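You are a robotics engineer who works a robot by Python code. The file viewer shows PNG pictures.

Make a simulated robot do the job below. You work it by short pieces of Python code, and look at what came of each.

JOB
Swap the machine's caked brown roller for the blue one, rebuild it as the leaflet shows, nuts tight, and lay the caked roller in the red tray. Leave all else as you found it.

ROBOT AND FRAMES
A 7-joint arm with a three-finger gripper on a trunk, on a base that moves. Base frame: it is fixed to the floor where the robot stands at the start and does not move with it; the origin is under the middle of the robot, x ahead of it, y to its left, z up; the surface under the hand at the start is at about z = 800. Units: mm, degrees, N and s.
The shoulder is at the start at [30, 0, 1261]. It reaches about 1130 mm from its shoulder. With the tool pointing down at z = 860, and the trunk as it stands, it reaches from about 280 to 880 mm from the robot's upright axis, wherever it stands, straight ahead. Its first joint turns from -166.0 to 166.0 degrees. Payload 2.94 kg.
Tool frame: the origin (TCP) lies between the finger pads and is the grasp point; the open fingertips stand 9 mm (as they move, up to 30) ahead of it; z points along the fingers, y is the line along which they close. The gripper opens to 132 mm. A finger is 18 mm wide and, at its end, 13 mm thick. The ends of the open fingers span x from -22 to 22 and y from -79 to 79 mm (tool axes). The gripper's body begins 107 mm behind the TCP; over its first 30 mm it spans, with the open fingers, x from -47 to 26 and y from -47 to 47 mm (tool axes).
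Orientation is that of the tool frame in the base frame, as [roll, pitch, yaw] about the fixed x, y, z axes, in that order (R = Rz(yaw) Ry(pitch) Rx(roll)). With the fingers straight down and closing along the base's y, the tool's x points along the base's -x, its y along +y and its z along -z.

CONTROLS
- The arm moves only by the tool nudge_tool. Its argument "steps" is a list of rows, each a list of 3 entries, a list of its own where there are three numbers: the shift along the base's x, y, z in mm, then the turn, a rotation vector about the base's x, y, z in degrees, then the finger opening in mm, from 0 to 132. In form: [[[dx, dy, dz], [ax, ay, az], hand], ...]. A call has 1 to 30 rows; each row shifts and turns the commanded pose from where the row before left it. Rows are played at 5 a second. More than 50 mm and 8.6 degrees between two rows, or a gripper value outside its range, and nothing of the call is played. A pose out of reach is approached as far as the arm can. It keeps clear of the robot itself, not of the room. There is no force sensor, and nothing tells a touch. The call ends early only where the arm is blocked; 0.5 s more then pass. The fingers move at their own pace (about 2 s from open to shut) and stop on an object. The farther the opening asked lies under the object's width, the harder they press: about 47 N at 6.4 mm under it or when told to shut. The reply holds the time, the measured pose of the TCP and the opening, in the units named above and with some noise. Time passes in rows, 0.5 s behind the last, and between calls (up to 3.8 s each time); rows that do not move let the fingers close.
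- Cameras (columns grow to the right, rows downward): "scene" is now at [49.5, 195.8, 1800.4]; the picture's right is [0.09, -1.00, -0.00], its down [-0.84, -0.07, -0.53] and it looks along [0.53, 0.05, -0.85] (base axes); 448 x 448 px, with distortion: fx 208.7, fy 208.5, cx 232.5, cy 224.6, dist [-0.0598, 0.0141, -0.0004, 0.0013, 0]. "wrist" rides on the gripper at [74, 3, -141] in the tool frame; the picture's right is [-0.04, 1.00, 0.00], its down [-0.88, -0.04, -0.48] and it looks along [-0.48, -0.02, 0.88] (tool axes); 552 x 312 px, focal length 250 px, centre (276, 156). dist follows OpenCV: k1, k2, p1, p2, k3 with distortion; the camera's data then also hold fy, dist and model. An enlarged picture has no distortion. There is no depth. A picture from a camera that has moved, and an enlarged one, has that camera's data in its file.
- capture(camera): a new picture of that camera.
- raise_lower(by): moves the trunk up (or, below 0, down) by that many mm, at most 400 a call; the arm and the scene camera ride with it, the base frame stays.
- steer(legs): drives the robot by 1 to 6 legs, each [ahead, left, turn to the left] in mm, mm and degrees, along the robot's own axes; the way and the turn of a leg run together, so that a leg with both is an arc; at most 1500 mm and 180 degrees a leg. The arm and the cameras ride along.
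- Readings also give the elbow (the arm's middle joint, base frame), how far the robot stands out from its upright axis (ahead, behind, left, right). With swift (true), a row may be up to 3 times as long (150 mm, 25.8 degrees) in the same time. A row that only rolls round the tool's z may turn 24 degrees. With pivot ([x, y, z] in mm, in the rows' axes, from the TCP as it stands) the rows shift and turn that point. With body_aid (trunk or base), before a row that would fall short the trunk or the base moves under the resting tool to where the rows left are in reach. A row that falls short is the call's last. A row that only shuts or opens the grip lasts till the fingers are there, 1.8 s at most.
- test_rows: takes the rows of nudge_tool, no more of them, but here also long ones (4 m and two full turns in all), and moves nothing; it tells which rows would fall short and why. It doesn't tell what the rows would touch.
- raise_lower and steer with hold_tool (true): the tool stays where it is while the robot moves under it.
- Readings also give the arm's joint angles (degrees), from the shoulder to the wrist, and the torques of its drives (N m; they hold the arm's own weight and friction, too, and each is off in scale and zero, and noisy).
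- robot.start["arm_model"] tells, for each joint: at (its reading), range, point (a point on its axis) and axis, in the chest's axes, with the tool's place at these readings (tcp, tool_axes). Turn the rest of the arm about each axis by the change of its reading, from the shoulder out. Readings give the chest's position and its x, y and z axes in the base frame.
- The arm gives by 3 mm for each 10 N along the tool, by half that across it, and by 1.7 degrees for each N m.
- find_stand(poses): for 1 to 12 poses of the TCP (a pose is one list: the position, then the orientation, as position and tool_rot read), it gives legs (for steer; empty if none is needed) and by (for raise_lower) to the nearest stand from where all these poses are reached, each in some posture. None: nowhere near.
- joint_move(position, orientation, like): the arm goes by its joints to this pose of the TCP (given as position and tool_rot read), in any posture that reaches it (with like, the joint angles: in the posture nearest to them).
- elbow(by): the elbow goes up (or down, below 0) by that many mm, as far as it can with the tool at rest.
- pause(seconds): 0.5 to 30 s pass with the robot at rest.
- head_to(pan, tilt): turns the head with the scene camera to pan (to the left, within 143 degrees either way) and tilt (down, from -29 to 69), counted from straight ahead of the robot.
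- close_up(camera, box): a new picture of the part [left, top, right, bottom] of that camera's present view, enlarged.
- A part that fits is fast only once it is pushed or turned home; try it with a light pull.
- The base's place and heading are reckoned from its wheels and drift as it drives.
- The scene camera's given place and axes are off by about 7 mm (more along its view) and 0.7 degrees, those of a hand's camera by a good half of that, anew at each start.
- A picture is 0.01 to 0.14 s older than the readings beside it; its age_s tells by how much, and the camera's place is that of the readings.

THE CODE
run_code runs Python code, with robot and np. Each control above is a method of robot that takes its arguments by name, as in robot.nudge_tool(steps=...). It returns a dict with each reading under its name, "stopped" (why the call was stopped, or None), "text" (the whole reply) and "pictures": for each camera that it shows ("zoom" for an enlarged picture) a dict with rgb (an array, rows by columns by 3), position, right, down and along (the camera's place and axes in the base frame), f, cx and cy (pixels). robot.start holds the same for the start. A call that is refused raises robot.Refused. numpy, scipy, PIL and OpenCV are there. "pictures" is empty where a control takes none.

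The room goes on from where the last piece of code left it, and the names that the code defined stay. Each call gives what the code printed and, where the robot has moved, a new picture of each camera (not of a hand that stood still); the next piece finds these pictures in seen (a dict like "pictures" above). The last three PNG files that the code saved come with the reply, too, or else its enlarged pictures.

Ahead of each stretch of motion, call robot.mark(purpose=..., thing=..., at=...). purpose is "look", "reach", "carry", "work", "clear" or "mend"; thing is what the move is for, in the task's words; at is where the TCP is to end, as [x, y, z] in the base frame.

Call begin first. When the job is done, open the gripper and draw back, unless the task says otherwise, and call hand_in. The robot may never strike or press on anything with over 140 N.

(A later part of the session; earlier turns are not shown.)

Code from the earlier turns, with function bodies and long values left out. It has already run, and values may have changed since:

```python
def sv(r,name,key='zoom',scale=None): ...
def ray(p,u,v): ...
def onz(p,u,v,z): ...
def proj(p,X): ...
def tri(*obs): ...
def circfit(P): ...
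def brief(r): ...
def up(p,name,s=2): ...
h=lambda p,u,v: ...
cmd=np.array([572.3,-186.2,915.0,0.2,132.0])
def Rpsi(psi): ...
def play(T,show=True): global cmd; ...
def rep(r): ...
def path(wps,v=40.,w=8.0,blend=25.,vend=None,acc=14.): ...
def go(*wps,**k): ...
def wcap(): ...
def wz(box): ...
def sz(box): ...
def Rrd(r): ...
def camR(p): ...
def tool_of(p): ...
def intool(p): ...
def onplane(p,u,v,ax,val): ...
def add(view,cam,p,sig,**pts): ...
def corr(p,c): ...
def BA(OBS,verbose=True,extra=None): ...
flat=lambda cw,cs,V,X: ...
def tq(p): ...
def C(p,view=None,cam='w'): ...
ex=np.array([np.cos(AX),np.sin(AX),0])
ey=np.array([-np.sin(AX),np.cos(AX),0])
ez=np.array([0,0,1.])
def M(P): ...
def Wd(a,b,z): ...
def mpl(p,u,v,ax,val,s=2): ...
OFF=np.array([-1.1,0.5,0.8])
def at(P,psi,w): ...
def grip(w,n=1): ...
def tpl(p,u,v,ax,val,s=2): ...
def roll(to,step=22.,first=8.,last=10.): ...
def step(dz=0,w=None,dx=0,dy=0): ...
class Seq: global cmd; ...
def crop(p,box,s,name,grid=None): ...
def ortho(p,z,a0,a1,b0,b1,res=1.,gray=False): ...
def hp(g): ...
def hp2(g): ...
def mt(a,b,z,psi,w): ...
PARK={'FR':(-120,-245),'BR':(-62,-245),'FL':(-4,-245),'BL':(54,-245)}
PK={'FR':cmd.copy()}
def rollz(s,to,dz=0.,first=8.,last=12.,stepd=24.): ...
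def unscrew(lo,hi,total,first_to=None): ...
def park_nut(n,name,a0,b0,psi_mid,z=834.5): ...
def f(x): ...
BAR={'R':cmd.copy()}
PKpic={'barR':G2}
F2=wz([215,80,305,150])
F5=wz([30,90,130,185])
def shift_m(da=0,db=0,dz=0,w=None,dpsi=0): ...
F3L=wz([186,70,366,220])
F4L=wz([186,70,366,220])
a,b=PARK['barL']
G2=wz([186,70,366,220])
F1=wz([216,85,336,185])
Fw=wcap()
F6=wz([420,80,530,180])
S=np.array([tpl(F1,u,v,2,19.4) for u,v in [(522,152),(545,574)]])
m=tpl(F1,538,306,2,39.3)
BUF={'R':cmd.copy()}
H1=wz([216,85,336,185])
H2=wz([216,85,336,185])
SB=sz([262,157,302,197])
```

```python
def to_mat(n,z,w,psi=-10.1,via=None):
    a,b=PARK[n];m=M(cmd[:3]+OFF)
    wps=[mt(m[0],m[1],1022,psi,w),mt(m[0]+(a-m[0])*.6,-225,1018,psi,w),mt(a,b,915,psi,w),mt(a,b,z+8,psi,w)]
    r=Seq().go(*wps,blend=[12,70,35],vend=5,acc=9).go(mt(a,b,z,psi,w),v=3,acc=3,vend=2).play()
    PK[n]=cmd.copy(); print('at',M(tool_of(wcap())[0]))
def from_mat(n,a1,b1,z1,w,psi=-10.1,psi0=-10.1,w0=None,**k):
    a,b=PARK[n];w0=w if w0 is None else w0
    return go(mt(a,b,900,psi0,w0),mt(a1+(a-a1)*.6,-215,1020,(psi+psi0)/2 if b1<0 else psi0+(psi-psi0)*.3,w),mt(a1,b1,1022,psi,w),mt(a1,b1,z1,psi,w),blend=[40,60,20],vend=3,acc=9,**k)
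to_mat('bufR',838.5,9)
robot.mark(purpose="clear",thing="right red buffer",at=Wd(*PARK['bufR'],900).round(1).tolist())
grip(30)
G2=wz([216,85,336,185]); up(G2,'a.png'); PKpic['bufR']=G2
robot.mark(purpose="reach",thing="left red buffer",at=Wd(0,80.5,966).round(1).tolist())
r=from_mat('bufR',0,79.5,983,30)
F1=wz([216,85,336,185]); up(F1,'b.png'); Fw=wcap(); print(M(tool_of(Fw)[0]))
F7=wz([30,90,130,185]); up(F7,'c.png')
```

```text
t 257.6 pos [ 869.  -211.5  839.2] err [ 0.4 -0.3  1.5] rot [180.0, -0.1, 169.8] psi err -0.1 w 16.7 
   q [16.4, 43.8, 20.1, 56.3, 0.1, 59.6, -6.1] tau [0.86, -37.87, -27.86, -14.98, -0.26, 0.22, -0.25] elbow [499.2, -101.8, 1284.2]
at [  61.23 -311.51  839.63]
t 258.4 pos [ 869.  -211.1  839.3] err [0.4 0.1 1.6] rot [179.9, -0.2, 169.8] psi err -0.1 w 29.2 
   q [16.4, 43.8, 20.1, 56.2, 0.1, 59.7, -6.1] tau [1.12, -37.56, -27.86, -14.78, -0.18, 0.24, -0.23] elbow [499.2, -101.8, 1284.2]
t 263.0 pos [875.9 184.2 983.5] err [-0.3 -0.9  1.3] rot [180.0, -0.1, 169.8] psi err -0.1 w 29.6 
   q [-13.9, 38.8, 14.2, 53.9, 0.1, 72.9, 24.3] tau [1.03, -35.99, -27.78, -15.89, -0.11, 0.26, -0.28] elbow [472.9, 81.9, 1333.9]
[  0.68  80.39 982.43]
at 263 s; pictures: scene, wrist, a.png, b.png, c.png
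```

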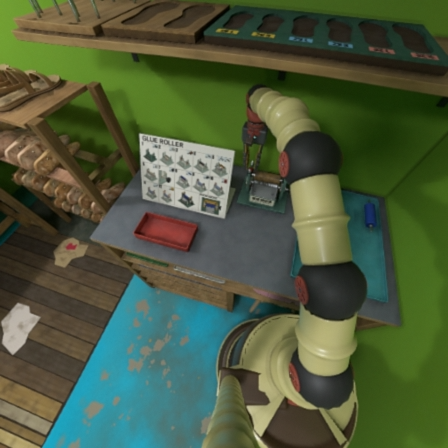

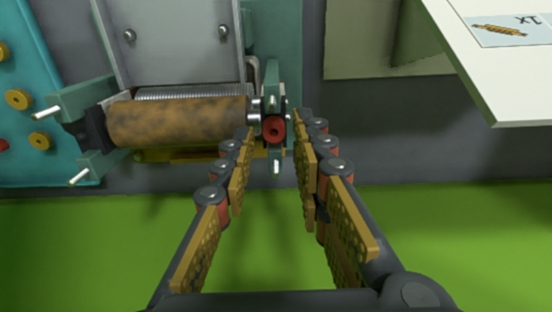

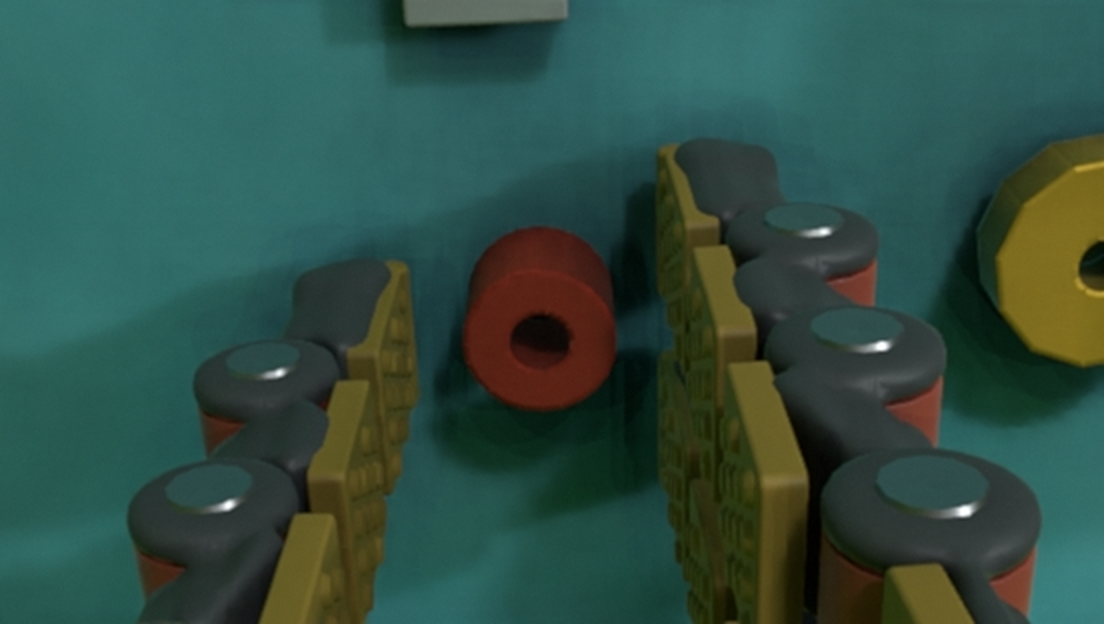

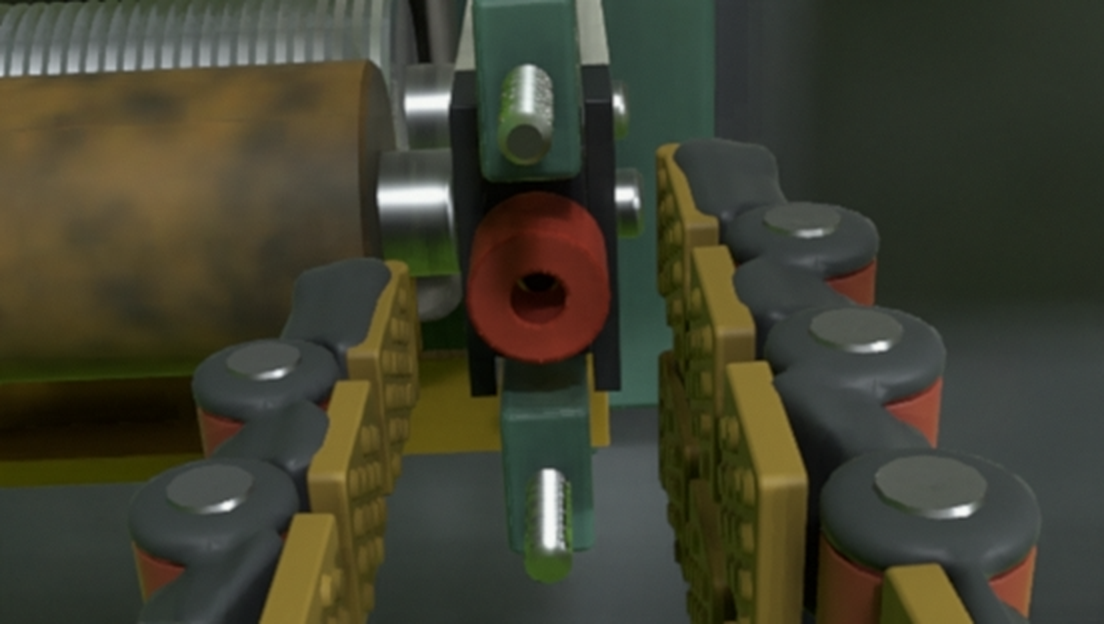

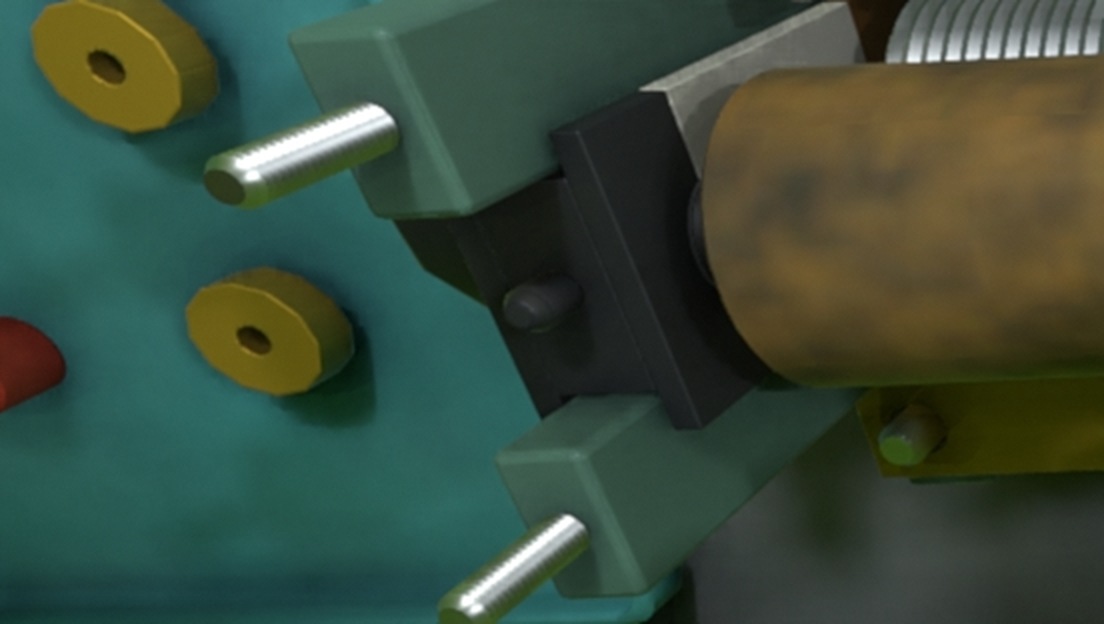

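```python
S=np.array([tpl(F1,u,v,2,18.5) for u,v in [(527,143),(549,565)]]);print('studs',S,S.mean(0),np.linalg.norm(S[0]-S[1]))
print('block',[tpl(F1,u,v,2,53) for u,v in [(450,110),(613,101),(471,396),(620,390)]])
print('roller end',tpl(F1,360,200,2,50.5),tpl(F1,361,140,2,54),'journal',tpl(F1,642,200,2,70))
m=tpl(F1,539,298,2,38.3);print(m)
robot.mark(purpose="reach",thing="left red buffer",at=Wd(0,80.5,966).round(1).tolist())
r=Seq().go(shift_m(-m[0],m[1]-0.3,-17,w=26),v=8,acc=5,vend=3).grip(9).play()
BUF['L']=cmd.copy()
H1L=wz([216,85,336,185]); up(H1L,'a.png'); print(M(tool_of(wcap())[0]))
robot.mark(purpose="carry",thing="left red buffer",at=Wd(*PARK['bufL'],838).round(1).tolist())
r=go(step(dz=22),v=9,acc=4,vend=5)
H2L=wz([216,85,336,185]); up(H2L,'b.png')
```

```text
studs [[ 27.12   0.19  18.5 ]
 [-26.51   0.13  18.5 ]] [ 0.3   0.16 18.5 ] 53.63219909217664
block [array([ 20.78, -10.28,  53.  ]), array([21.  , 10.58, 53.  ]), array([-20.31, -10.42,  53.  ]), array([-20.35,  10.53,  53.  ])]
roller end [ 10.15 -22.66  50.5 ] [ 17.04 -22.18  54.  ] journal [ 1.33 14.92 70.  ]
[ 0.56  0.17 38.3 ]
t 265.0 pos [875.5 183.9 967.6] err [-0.1 -1.2  2.4] rot [-179.8, -0.3, 169.8] psi err -0.1 w 16.6 
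   q [-14.0, 39.2, 14.9, 54.4, -0.1, 71.6, 24.3] tau [0.92, -36.23, -27.93, -15.78, -0.21, 0.21, -0.23] elbow [476.7, 85.6, 1334.1]
[ -0.69  80.31 966.24]
t 266.3 pos [875.5 184.7 988.2] err [-0.1 -0.4  1. ] rot [-179.8, -0.3, 169.8] psi err -0.1 w 16.6 
   q [-14.0, 38.9, 13.8, 53.5, 0.0, 73.8, 24.3] tau [0.92, -36.52, -27.6, -15.62, -0.22, 0.18, -0.19] elbow [475.1, 81.7, 1335.5]
at 266 s; pictures: scene, wrist, a.png, b.png
```

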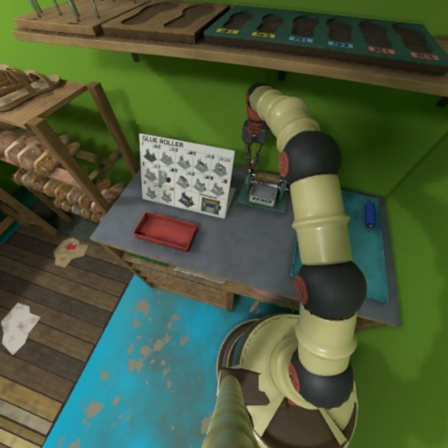

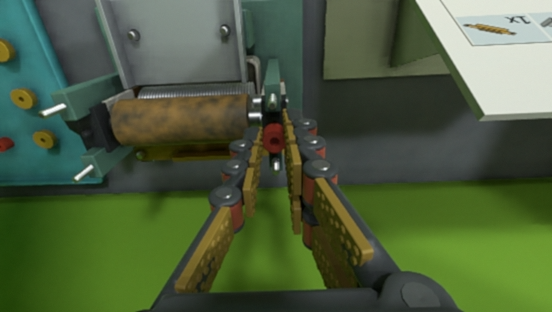

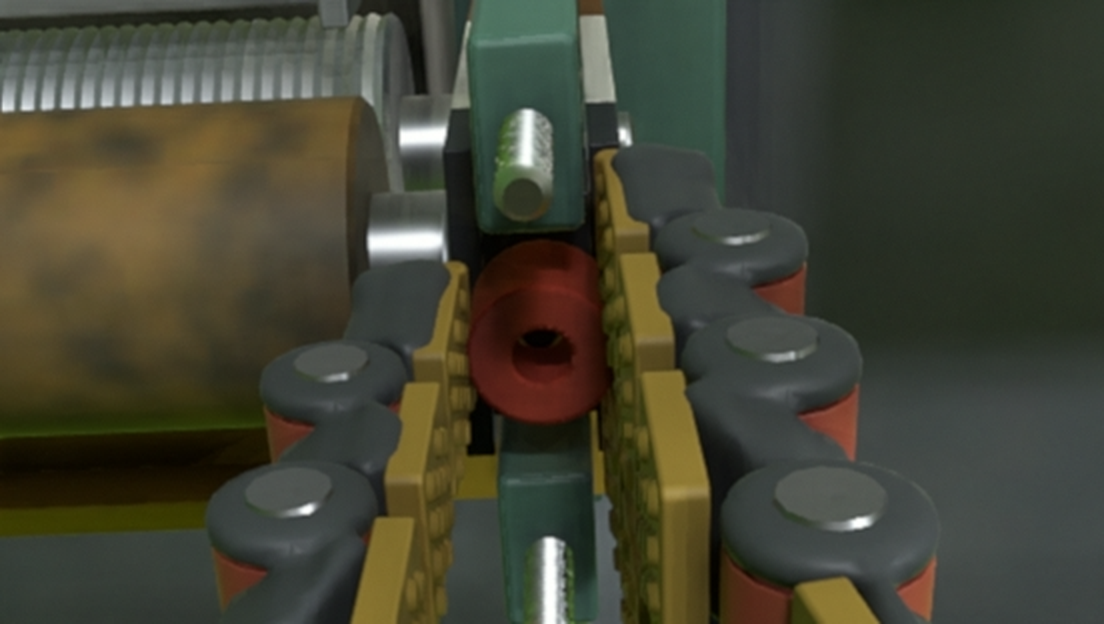

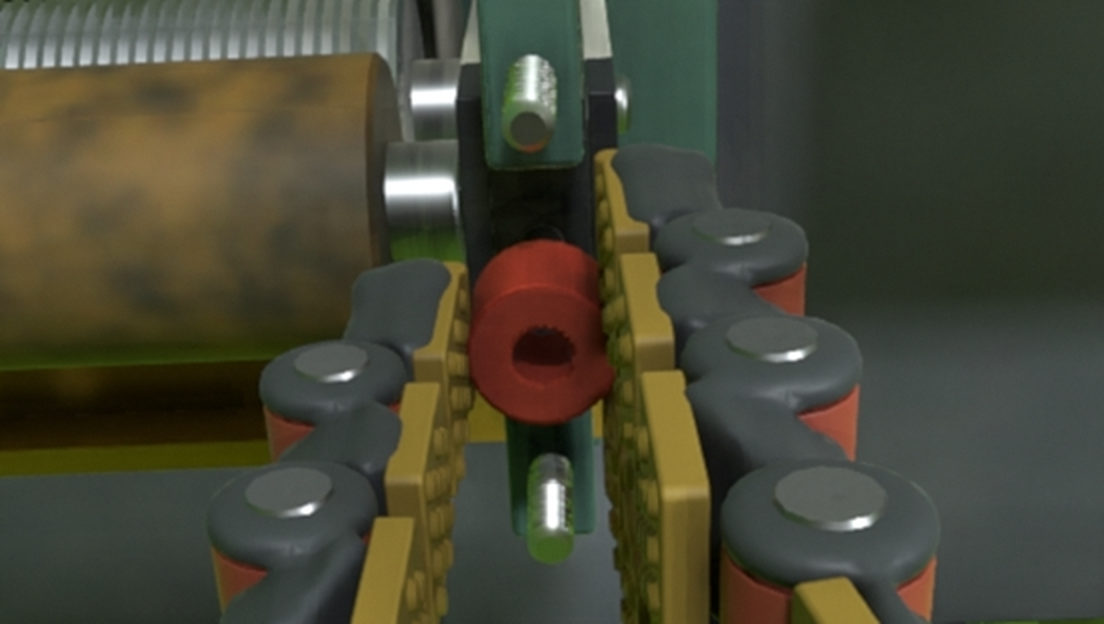

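```python
to_mat('bufL',838.0,9)
robot.mark(purpose="clear",thing="left red buffer",at=Wd(*PARK['bufL'],900).round(1).tolist())
grip(30)
G2=wz([216,85,336,185]); up(G2,'a.png'); PKpic['bufL']=G2
robot.mark(purpose="reach",thing="right black block",at=Wd(0,-81,953).round(1).tolist())
r=from_mat('bufL',0,-83.5,972,24,w0=30)
F1=wz([216,85,336,185]); up(F1,'b.png'); Fw=wcap(); print(M(tool_of(Fw)[0]))
SB=sz([262,160,302,200]); up(SB,'c.png')
```

```text
t 271.8 pos [ 856.8 -270.7  838.5] err [-1.3 -0.4  1.3] rot [-179.8, -0.3, 169.8] psi err -0.1 w 16.6 
   q [20.8, 45.5, 19.1, 54.3, -0.2, 61.0, -10.3] tau [0.94, -38.61, -28.0, -15.06, -0.25, 0.23, -0.22] elbow [495.0, -135.7, 1277.2]
at [  61.53 -372.    839.77]
t 272.6 pos [ 857.2 -270.7  838.2] err [-0.9 -0.4  1. ] rot [-180.0, -0.2, 169.8] psi err -0.1 w 29.8 
   q [20.8, 45.5, 19.1, 54.4, 0.0, 60.8, -10.5] tau [1.09, -38.56, -27.79, -14.78, -0.21, 0.22, -0.21] elbow [495.0, -135.7, 1277.2]
t 276.7 pos [846.4  23.8 972.3] err [-1.2 -0.8  1.1] rot [-179.6, -0.2, 169.8] psi err -0.1 w 24.8 
   q [-1.9, 29.5, 19.1, 64.9, -0.2, 66.2, 12.3] tau [1.11, -33.62, -27.13, -15.42, -0.12, 0.15, -0.28] elbow [445.8, 10.9, 1373.2]
[ -0.36 -82.16 971.56]
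at 277 s; pictures: scene, wrist, a.png, b.png, c.png
```

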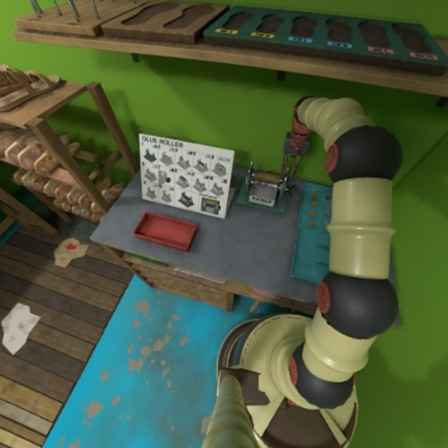

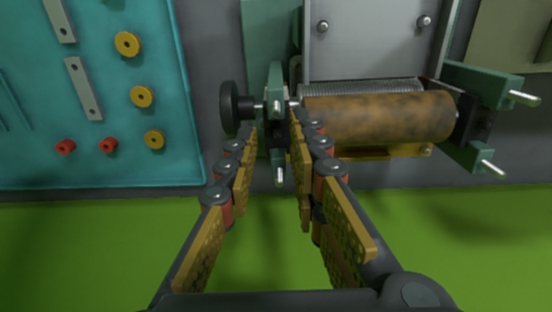

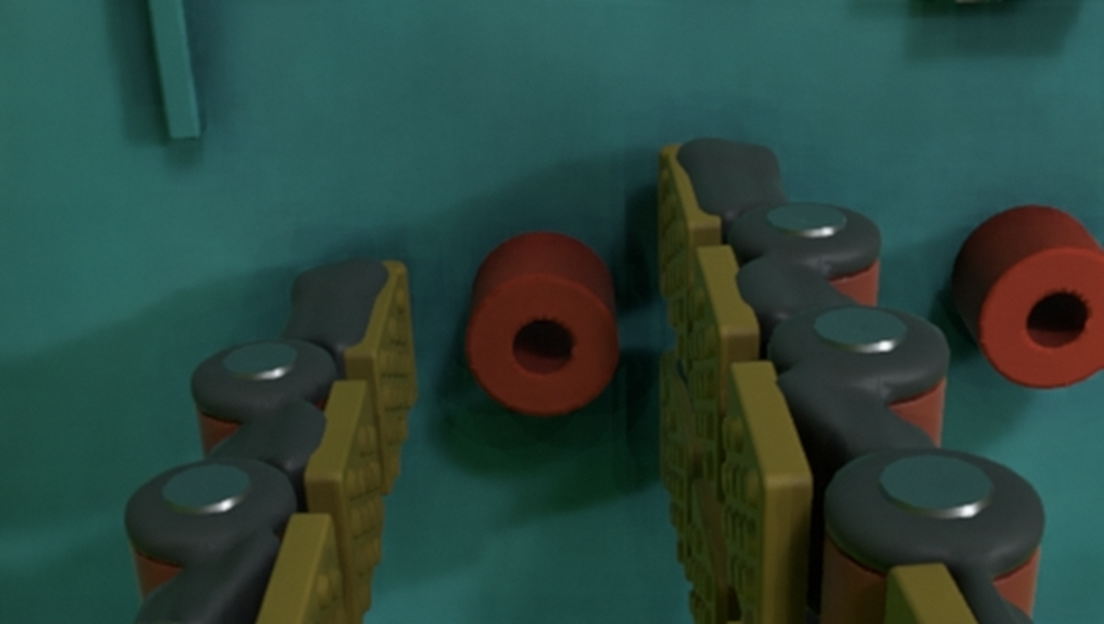

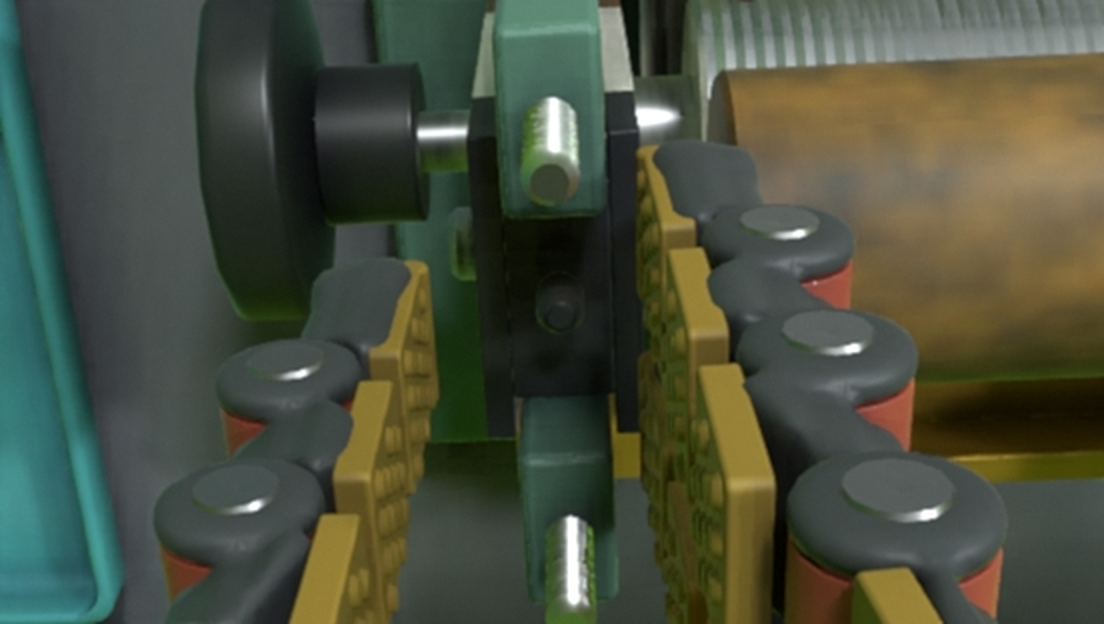

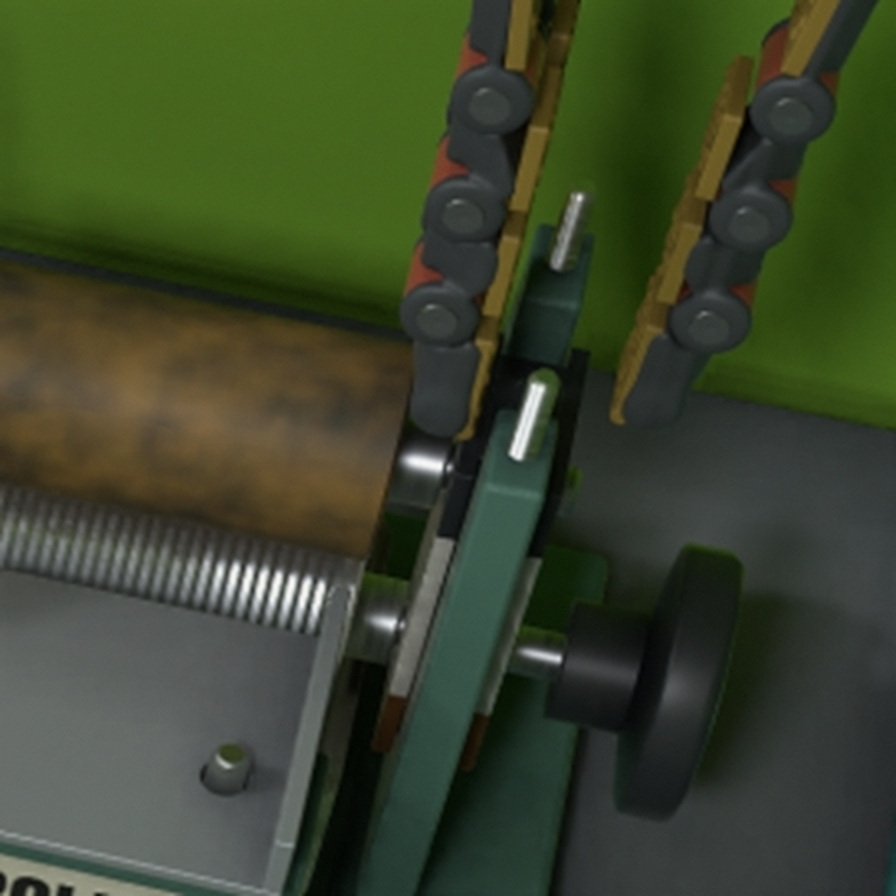

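```python
print('block',[tpl(F1,u,v,2,42) for u,v in [(469,138),(637,130),(488,437),(640,432)]])
print('stud',tpl(F1,550,182,2,7.4),'peg',tpl(F1,560,313,2,34))
print('roller end',tpl(F1,736,138,2,45),tpl(F1,727,72,2,56))
print('pad',tpl(F1,638,152,0,22),'back',tpl(F1,754,160,0,19),tpl(F1,754,160,0,22),'thumb',tpl(F1,428,268,0,9),tpl(F1,312,285,0,7))
F8=wz([275,95,325,135]); up(F8,'a.png')
SB=sz([274,172,290,188]); up(SB,'b.png')
```

```text
block [array([20.48, -7.42, 42.  ]), array([20.55, 13.04, 42.  ]), array([-21.01,  -7.74,  42.  ]), array([-21.21,  12.71,  42.  ])]
stud [26.56  2.56  7.4 ] peg [ 0.3   2.75 34.  ]
roller end [18.02 25.43 45.  ] [23.24 25.4  56.  ]
pad [22.   12.5  29.29] back [19.   26.27 33.52] [22.   25.16 24.73] thumb [  9.   -12.55  29.13] [  7.   -26.68  30.27]
at 277 s; pictures: a.png, b.png
```

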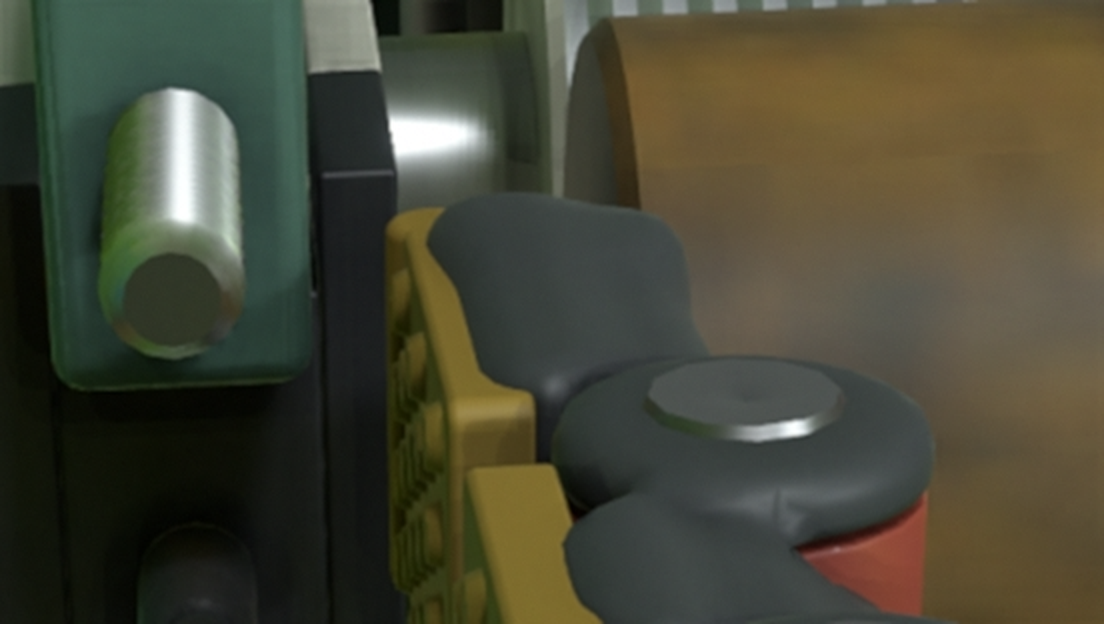

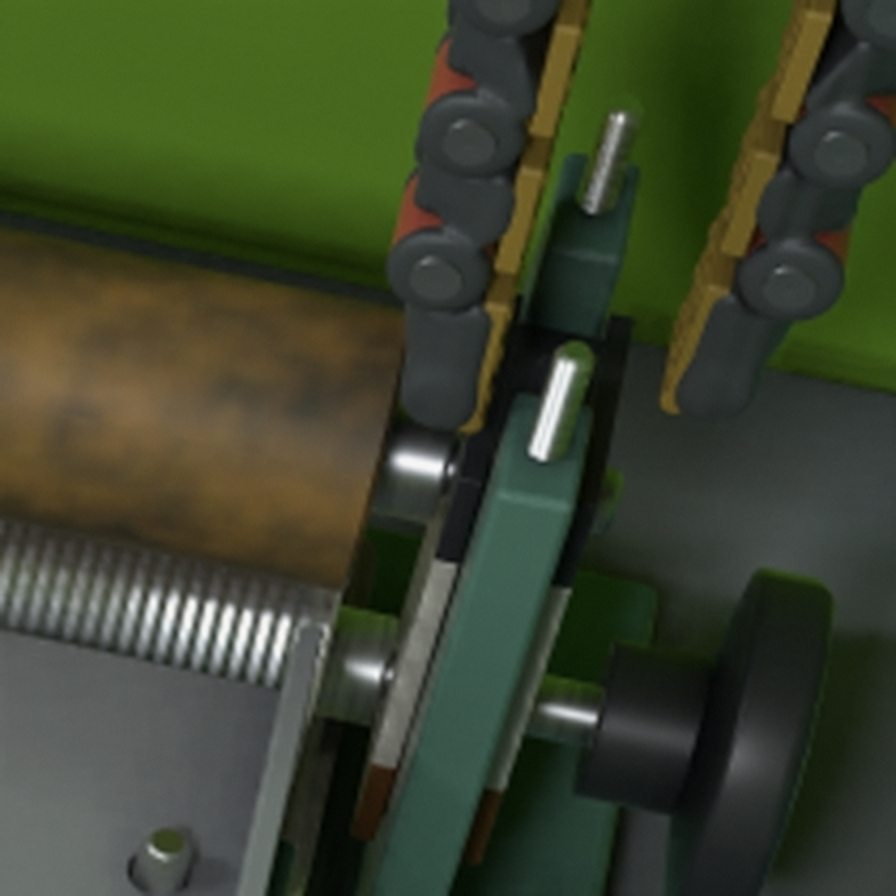

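```python
robot.mark(purpose="reach",thing="right black block",at=Wd(0,-81.5,953).round(1).tolist())
r=Seq().go(shift_m(0,-0.8,-11),v=5,acc=4,vend=2).play()
F9=wz([216,85,336,185]); up(F9,'a.png'); print(M(tool_of(wcap())[0]))
r=Seq().go(shift_m(0,2.5,0),v=1.5,acc=2,vend=1.5).play()
F10=wz([216,85,336,185]); up(F10,'b.png'); print(M(tool_of(wcap())[0]))
SB=sz([274,172,290,188]); up(SB,'c.png')
```

```text
t 277.7 pos [847.9  23.8 961.4] err [ 0.4 -0.   1.2] rot [-179.6, -0.2, 169.8] psi err -0.1 w 24.8 
   q [-1.9, 30.0, 19.6, 65.0, -0.2, 65.3, 12.3] tau [1.49, -33.7, -26.76, -15.11, -0.18, 0.19, -0.29] elbow [448.0, 10.5, 1367.8]
[ -0.02 -82.81 961.58]
t 278.4 pos [846.8  25.8 962.4] err [-1.1 -0.5  2.2] rot [-179.6, -0.2, 169.8] psi err -0.1 w 24.8 
   q [-2.1, 30.0, 19.5, 65.0, -0.3, 65.3, 12.5] tau [-0.59, -32.68, -26.86, -15.52, 0.12, 0.18, -0.21] elbow [449.3, 12.4, 1373.5]
[  1.37 -81.12 961.87]
at 278 s; pictures: scene, wrist, a.png, b.png, c.png
```

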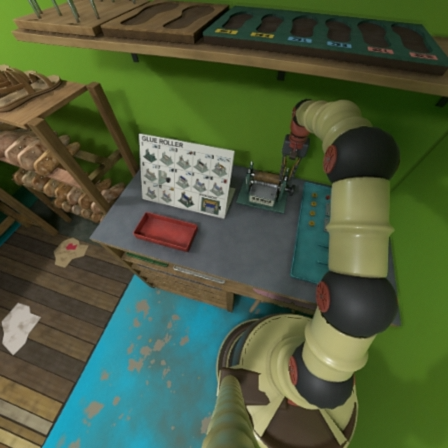

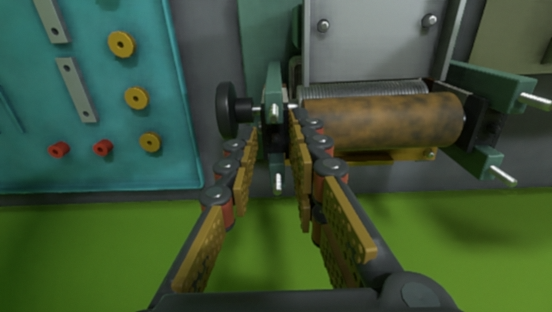

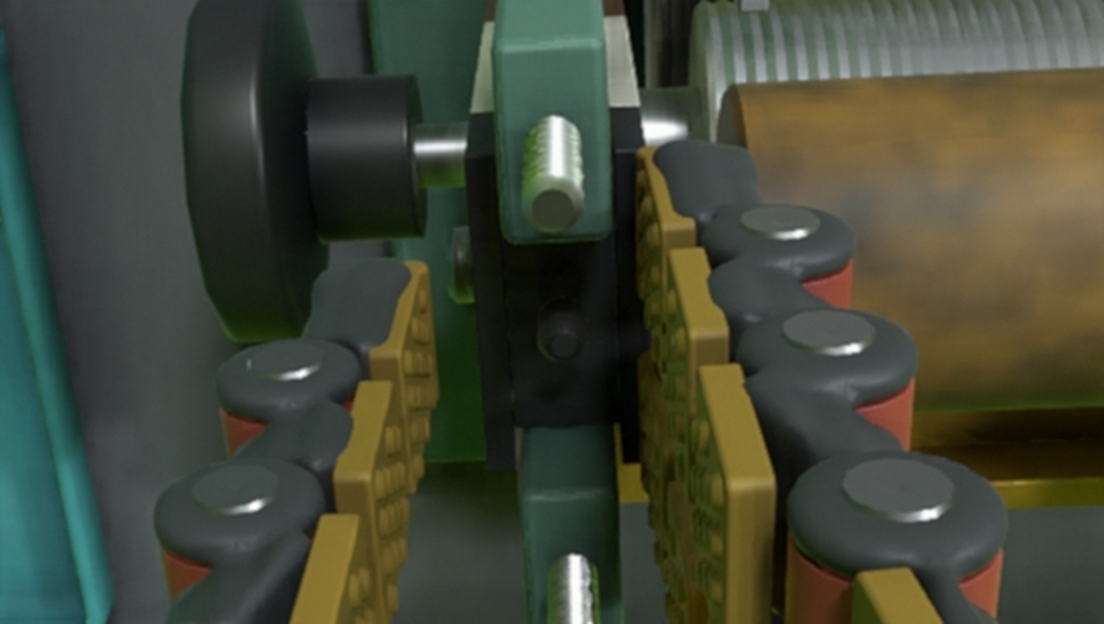

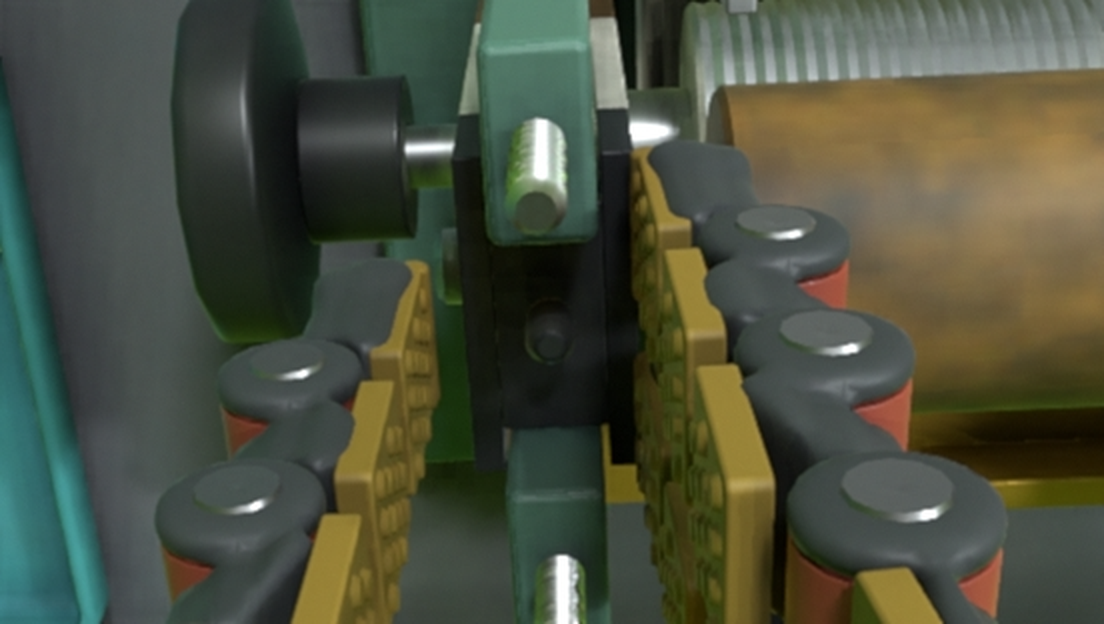

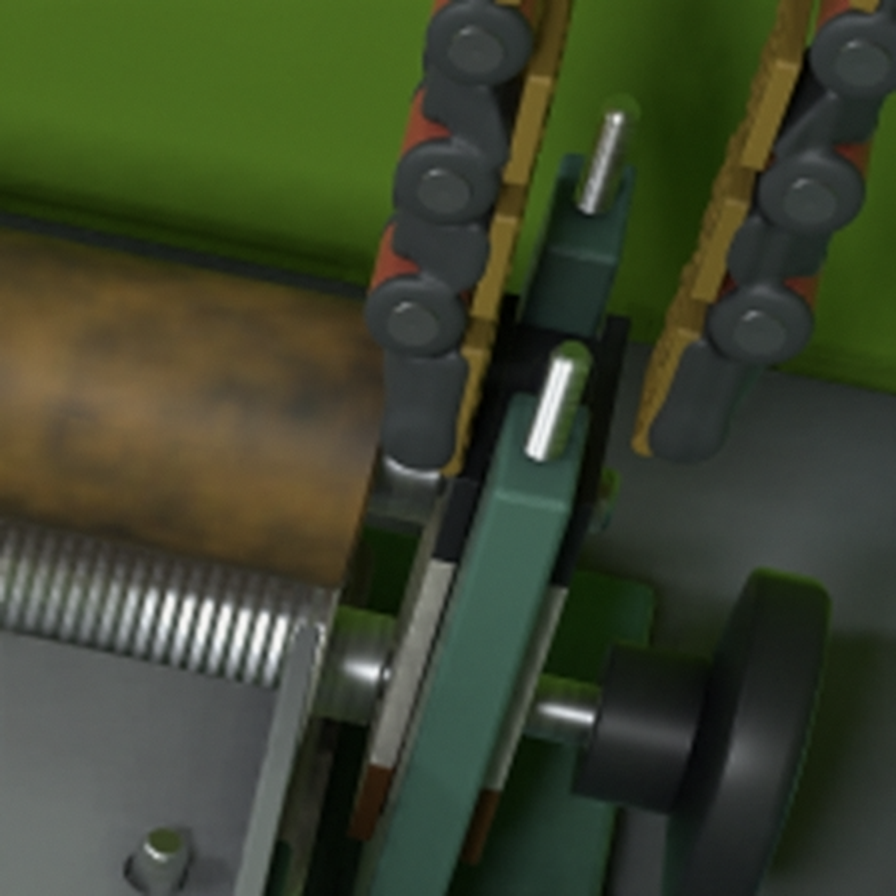

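```python
r=Seq().step(dx=1.6*ey[0],dy=1.6*ey[1],dz=-0.5).play()
F11=wz([216,85,336,185]); up(F11,'a.png'); print(M(tool_of(wcap())[0]))
F12=wz([275,95,325,135]); up(F12,'b.png')
SB=sz([274,172,290,188]); up(SB,'c.png')
```

```text
t 278.8 pos [846.9  26.2 962.4] err [-1.3 -1.7  2.7] rot [-179.6, -0.2, 169.8] psi err -0.1 w 24.4 
   q [-2.1, 30.0, 19.5, 65.0, -0.3, 65.3, 12.6] tau [-0.51, -31.88, -26.68, -15.14, 0.29, 0.2, -0.22] elbow [450.0, 14.4, 1368.5]
[  1.44 -80.67 961.78]
at 279 s; pictures: scene, wrist, a.png, b.png, c.png
```

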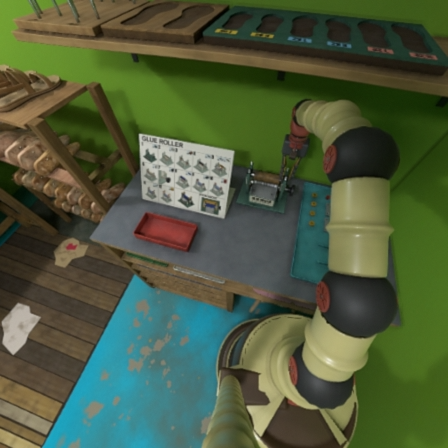

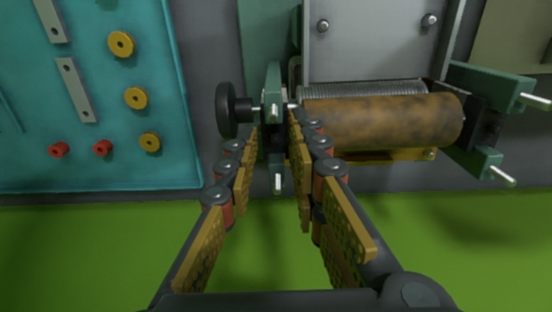

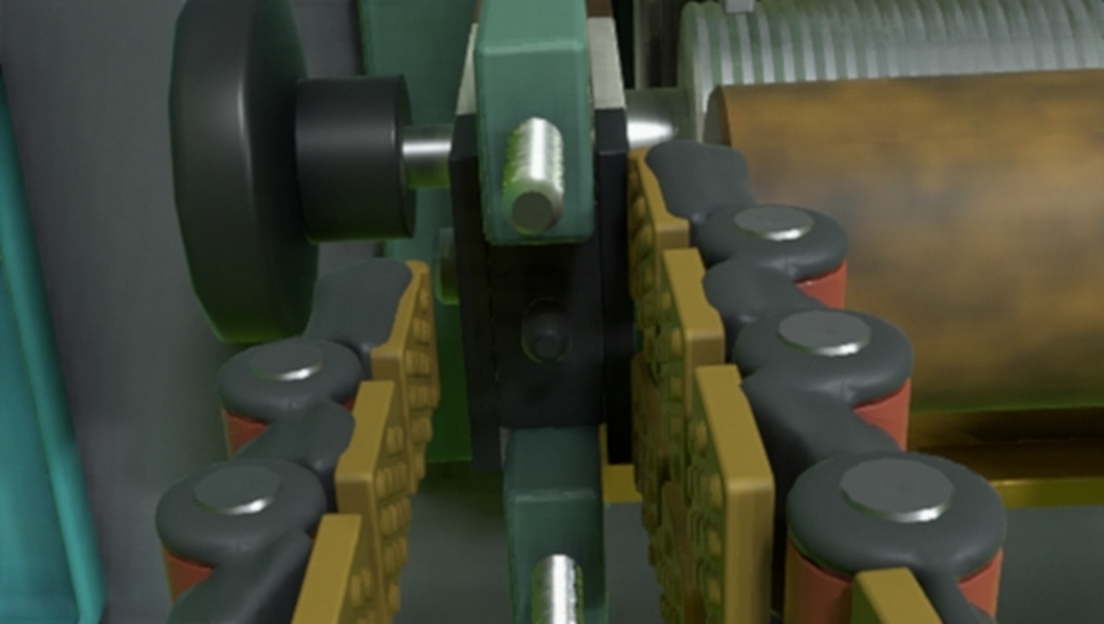

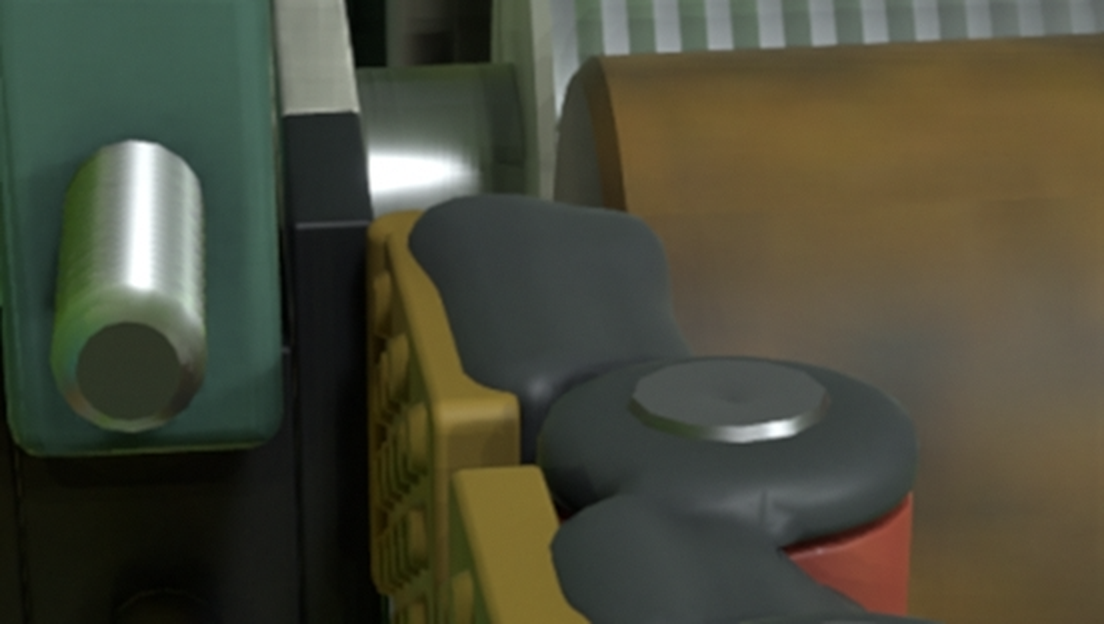

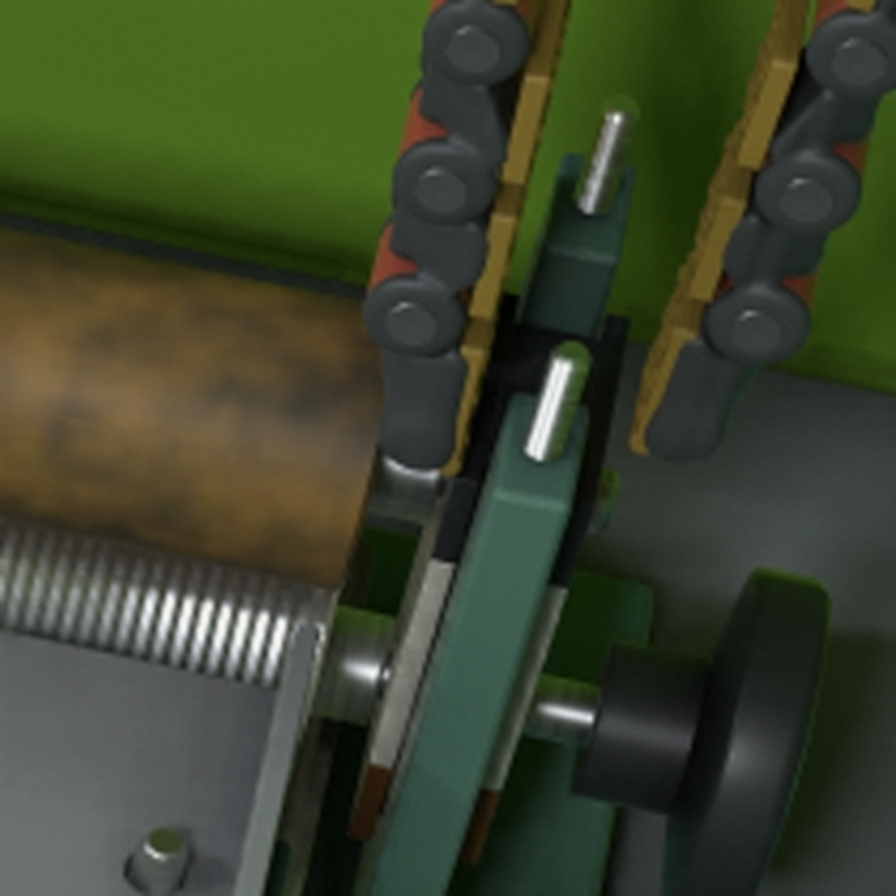

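```python
r=Seq().go(shift_m(0,3.0,0),v=1.5,acc=2,vend=1.5).play()
F11=wz([216,85,336,185]); up(F11,'a.png'); print(M(tool_of(wcap())[0]))
F12=wz([275,95,325,135]); up(F12,'b.png')
SB=sz([274,172,290,188]); up(SB,'c.png')
```

```text
t 279.5 pos [847.9  29.3 962.9] err [-0.8 -1.5  3.2] rot [-179.7, -0.1, 169.8] psi err -0.1 w 24.9 
   q [-2.4, 30.1, 19.5, 64.9, -0.2, 65.3, 12.8] tau [-0.25, -30.37, -25.09, -14.27, 0.12, 0.08, -0.2] elbow [446.7, 14.3, 1368.9]
[  0.51 -77.76 961.12]
at 280 s; pictures: scene, wrist, a.png, b.png, c.png
```

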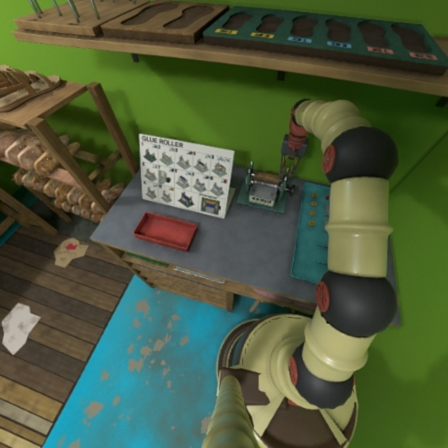

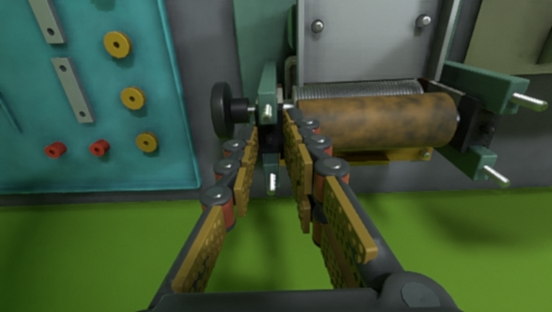

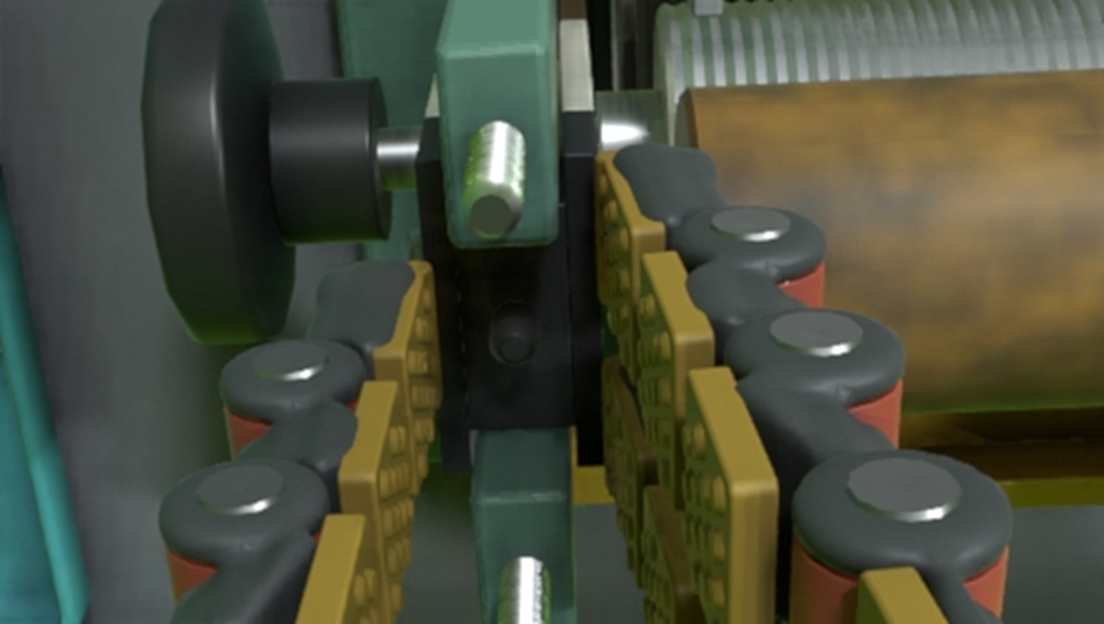

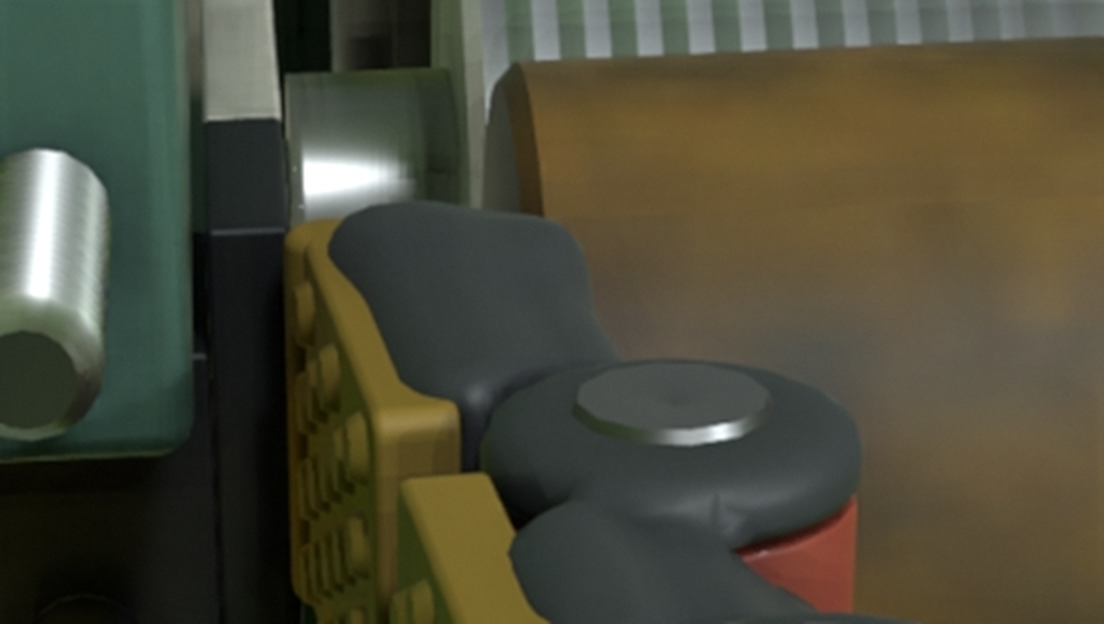

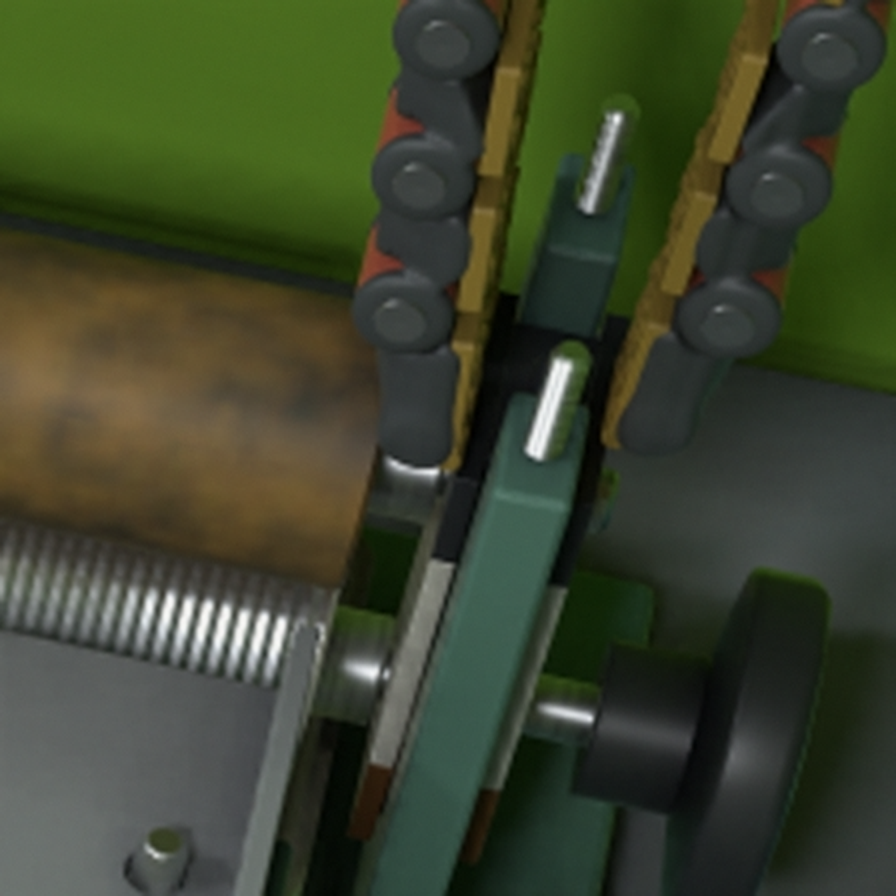

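```python
q=C(F7)
st=mpl(q,224,185,2,964.6);print('stud tip',st)
b0=st[1]
print('post top inner corners',[mpl(q,u,v,1,b0+6) for u,v in [(388,35),(470,212),(583,457),(647,592)]])
print('block top',[mpl(q,u,v,1,b0+10.4) for u,v in [(577,133),(699,428),(664,93)]], 'flange back edge',mpl(q,552,133,1,b0+7))
print('peg',mpl(q,524,308,1,b0),mpl(q,560,293,1,b0))
pts=np.array([mpl(q,u,v,1,b0+22.8) for u,v in [(765,74),(722,110),(705,170),(705,230),(722,300),(755,355),(800,383)]]);print(pts)
print(circfit(pts[:,[0,2]]))
q=C(F6)
st=mpl(q,879,116,2,964.6);print('stud tip',st);b0=st[1]
print('block top',[mpl(q,u,v,1,b0-10.4) for u,v in [(540,92),(450,385),(455,60)]])
pts=np.array([mpl(q,u,v,1,b0-22.6) for u,v in [(350,50),(395,85),(418,140),(420,220),(405,285),(375,338)]]);print(circfit(pts[:,[0,2]]))
print(mpl(q,650,283,1,b0))
```

```text
stud tip [-27.19 -79.28 964.6 ]
post top inner corners [array([-36.88, -73.28, 944.28]), array([-16.17, -73.28, 944.32]), array([ 16.49, -73.28, 944.47]), array([ 37.05, -73.28, 944.3 ])]
block top [array([-20.49, -68.88, 929.26]), array([ 20.59, -68.88, 929.67]), array([-20.21, -68.88, 911.83])] flange back edge [-20.51 -72.28 928.83]
peg [ -0.54 -79.28 936.13] [  0.21 -79.28 929.8 ]
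[[-21.38 -56.48 909.08]
 [-19.88 -56.48 919.97]
 [-14.38 -56.48 927.15]
 [ -7.93 -56.48 931.22]
 [  0.84 -56.48 933.06]
 [  9.57 -56.48 931.1 ]
 [ 16.88 -56.48 924.78]]
(array([  0.15, 911.34]), np.float64(21.6))
stud tip [-26.33  81.51 964.6 ]
block top [array([-19.96,  71.11, 928.94]), array([ 21.33,  71.11, 929.16]), array([-19.71,  71.11, 911.14])]
(array([  1.88, 909.46]), np.float64(22.7))
[  0.75  81.51 943.77]
at 280 s; pictures: none, as the robot has not moved
```

```python
robot.mark(purpose="mend",thing="right black block",at=Wd(0,-85,958).round(1).tolist())
print('peg',tpl(F11,514,345,2,25.5), M(cmd[:3]+OFF))
r=Seq().go(shift_m(0,-7.0,0),v=3,acc=3,vend=2).go(shift_m(0,-7.5,-3.0),v=1.5,acc=2,vend=1.5).play()
F13=wz([216,85,336,185]); up(F13,'a.png'); print(M(tool_of(wcap())[0]))
F14=wz([255,95,325,135]); up(F14,'b.png')
SB=sz([274,172,290,188]); up(SB,'c.png')
```

```text
peg [ 0.21 -2.8  25.5 ] [  0.  -77.2 960.5]
t 281.0 pos [846.8  24.3 961.3] err [-0.6  0.9  4.6] rot [179.8, 0.1, 169.9] psi err 0.0 w 24.9 
   q [-1.7, 30.0, 19.6, 65.0, 0.3, 65.0, 11.8] tau [3.21, -28.28, -22.95, -12.81, -0.92, 0.23, -0.27] elbow [448.4, 8.1, 1368.7]
[  0.42 -83.48 960.7 ]
at 281 s; pictures: scene, wrist, a.png, b.png, c.png
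```

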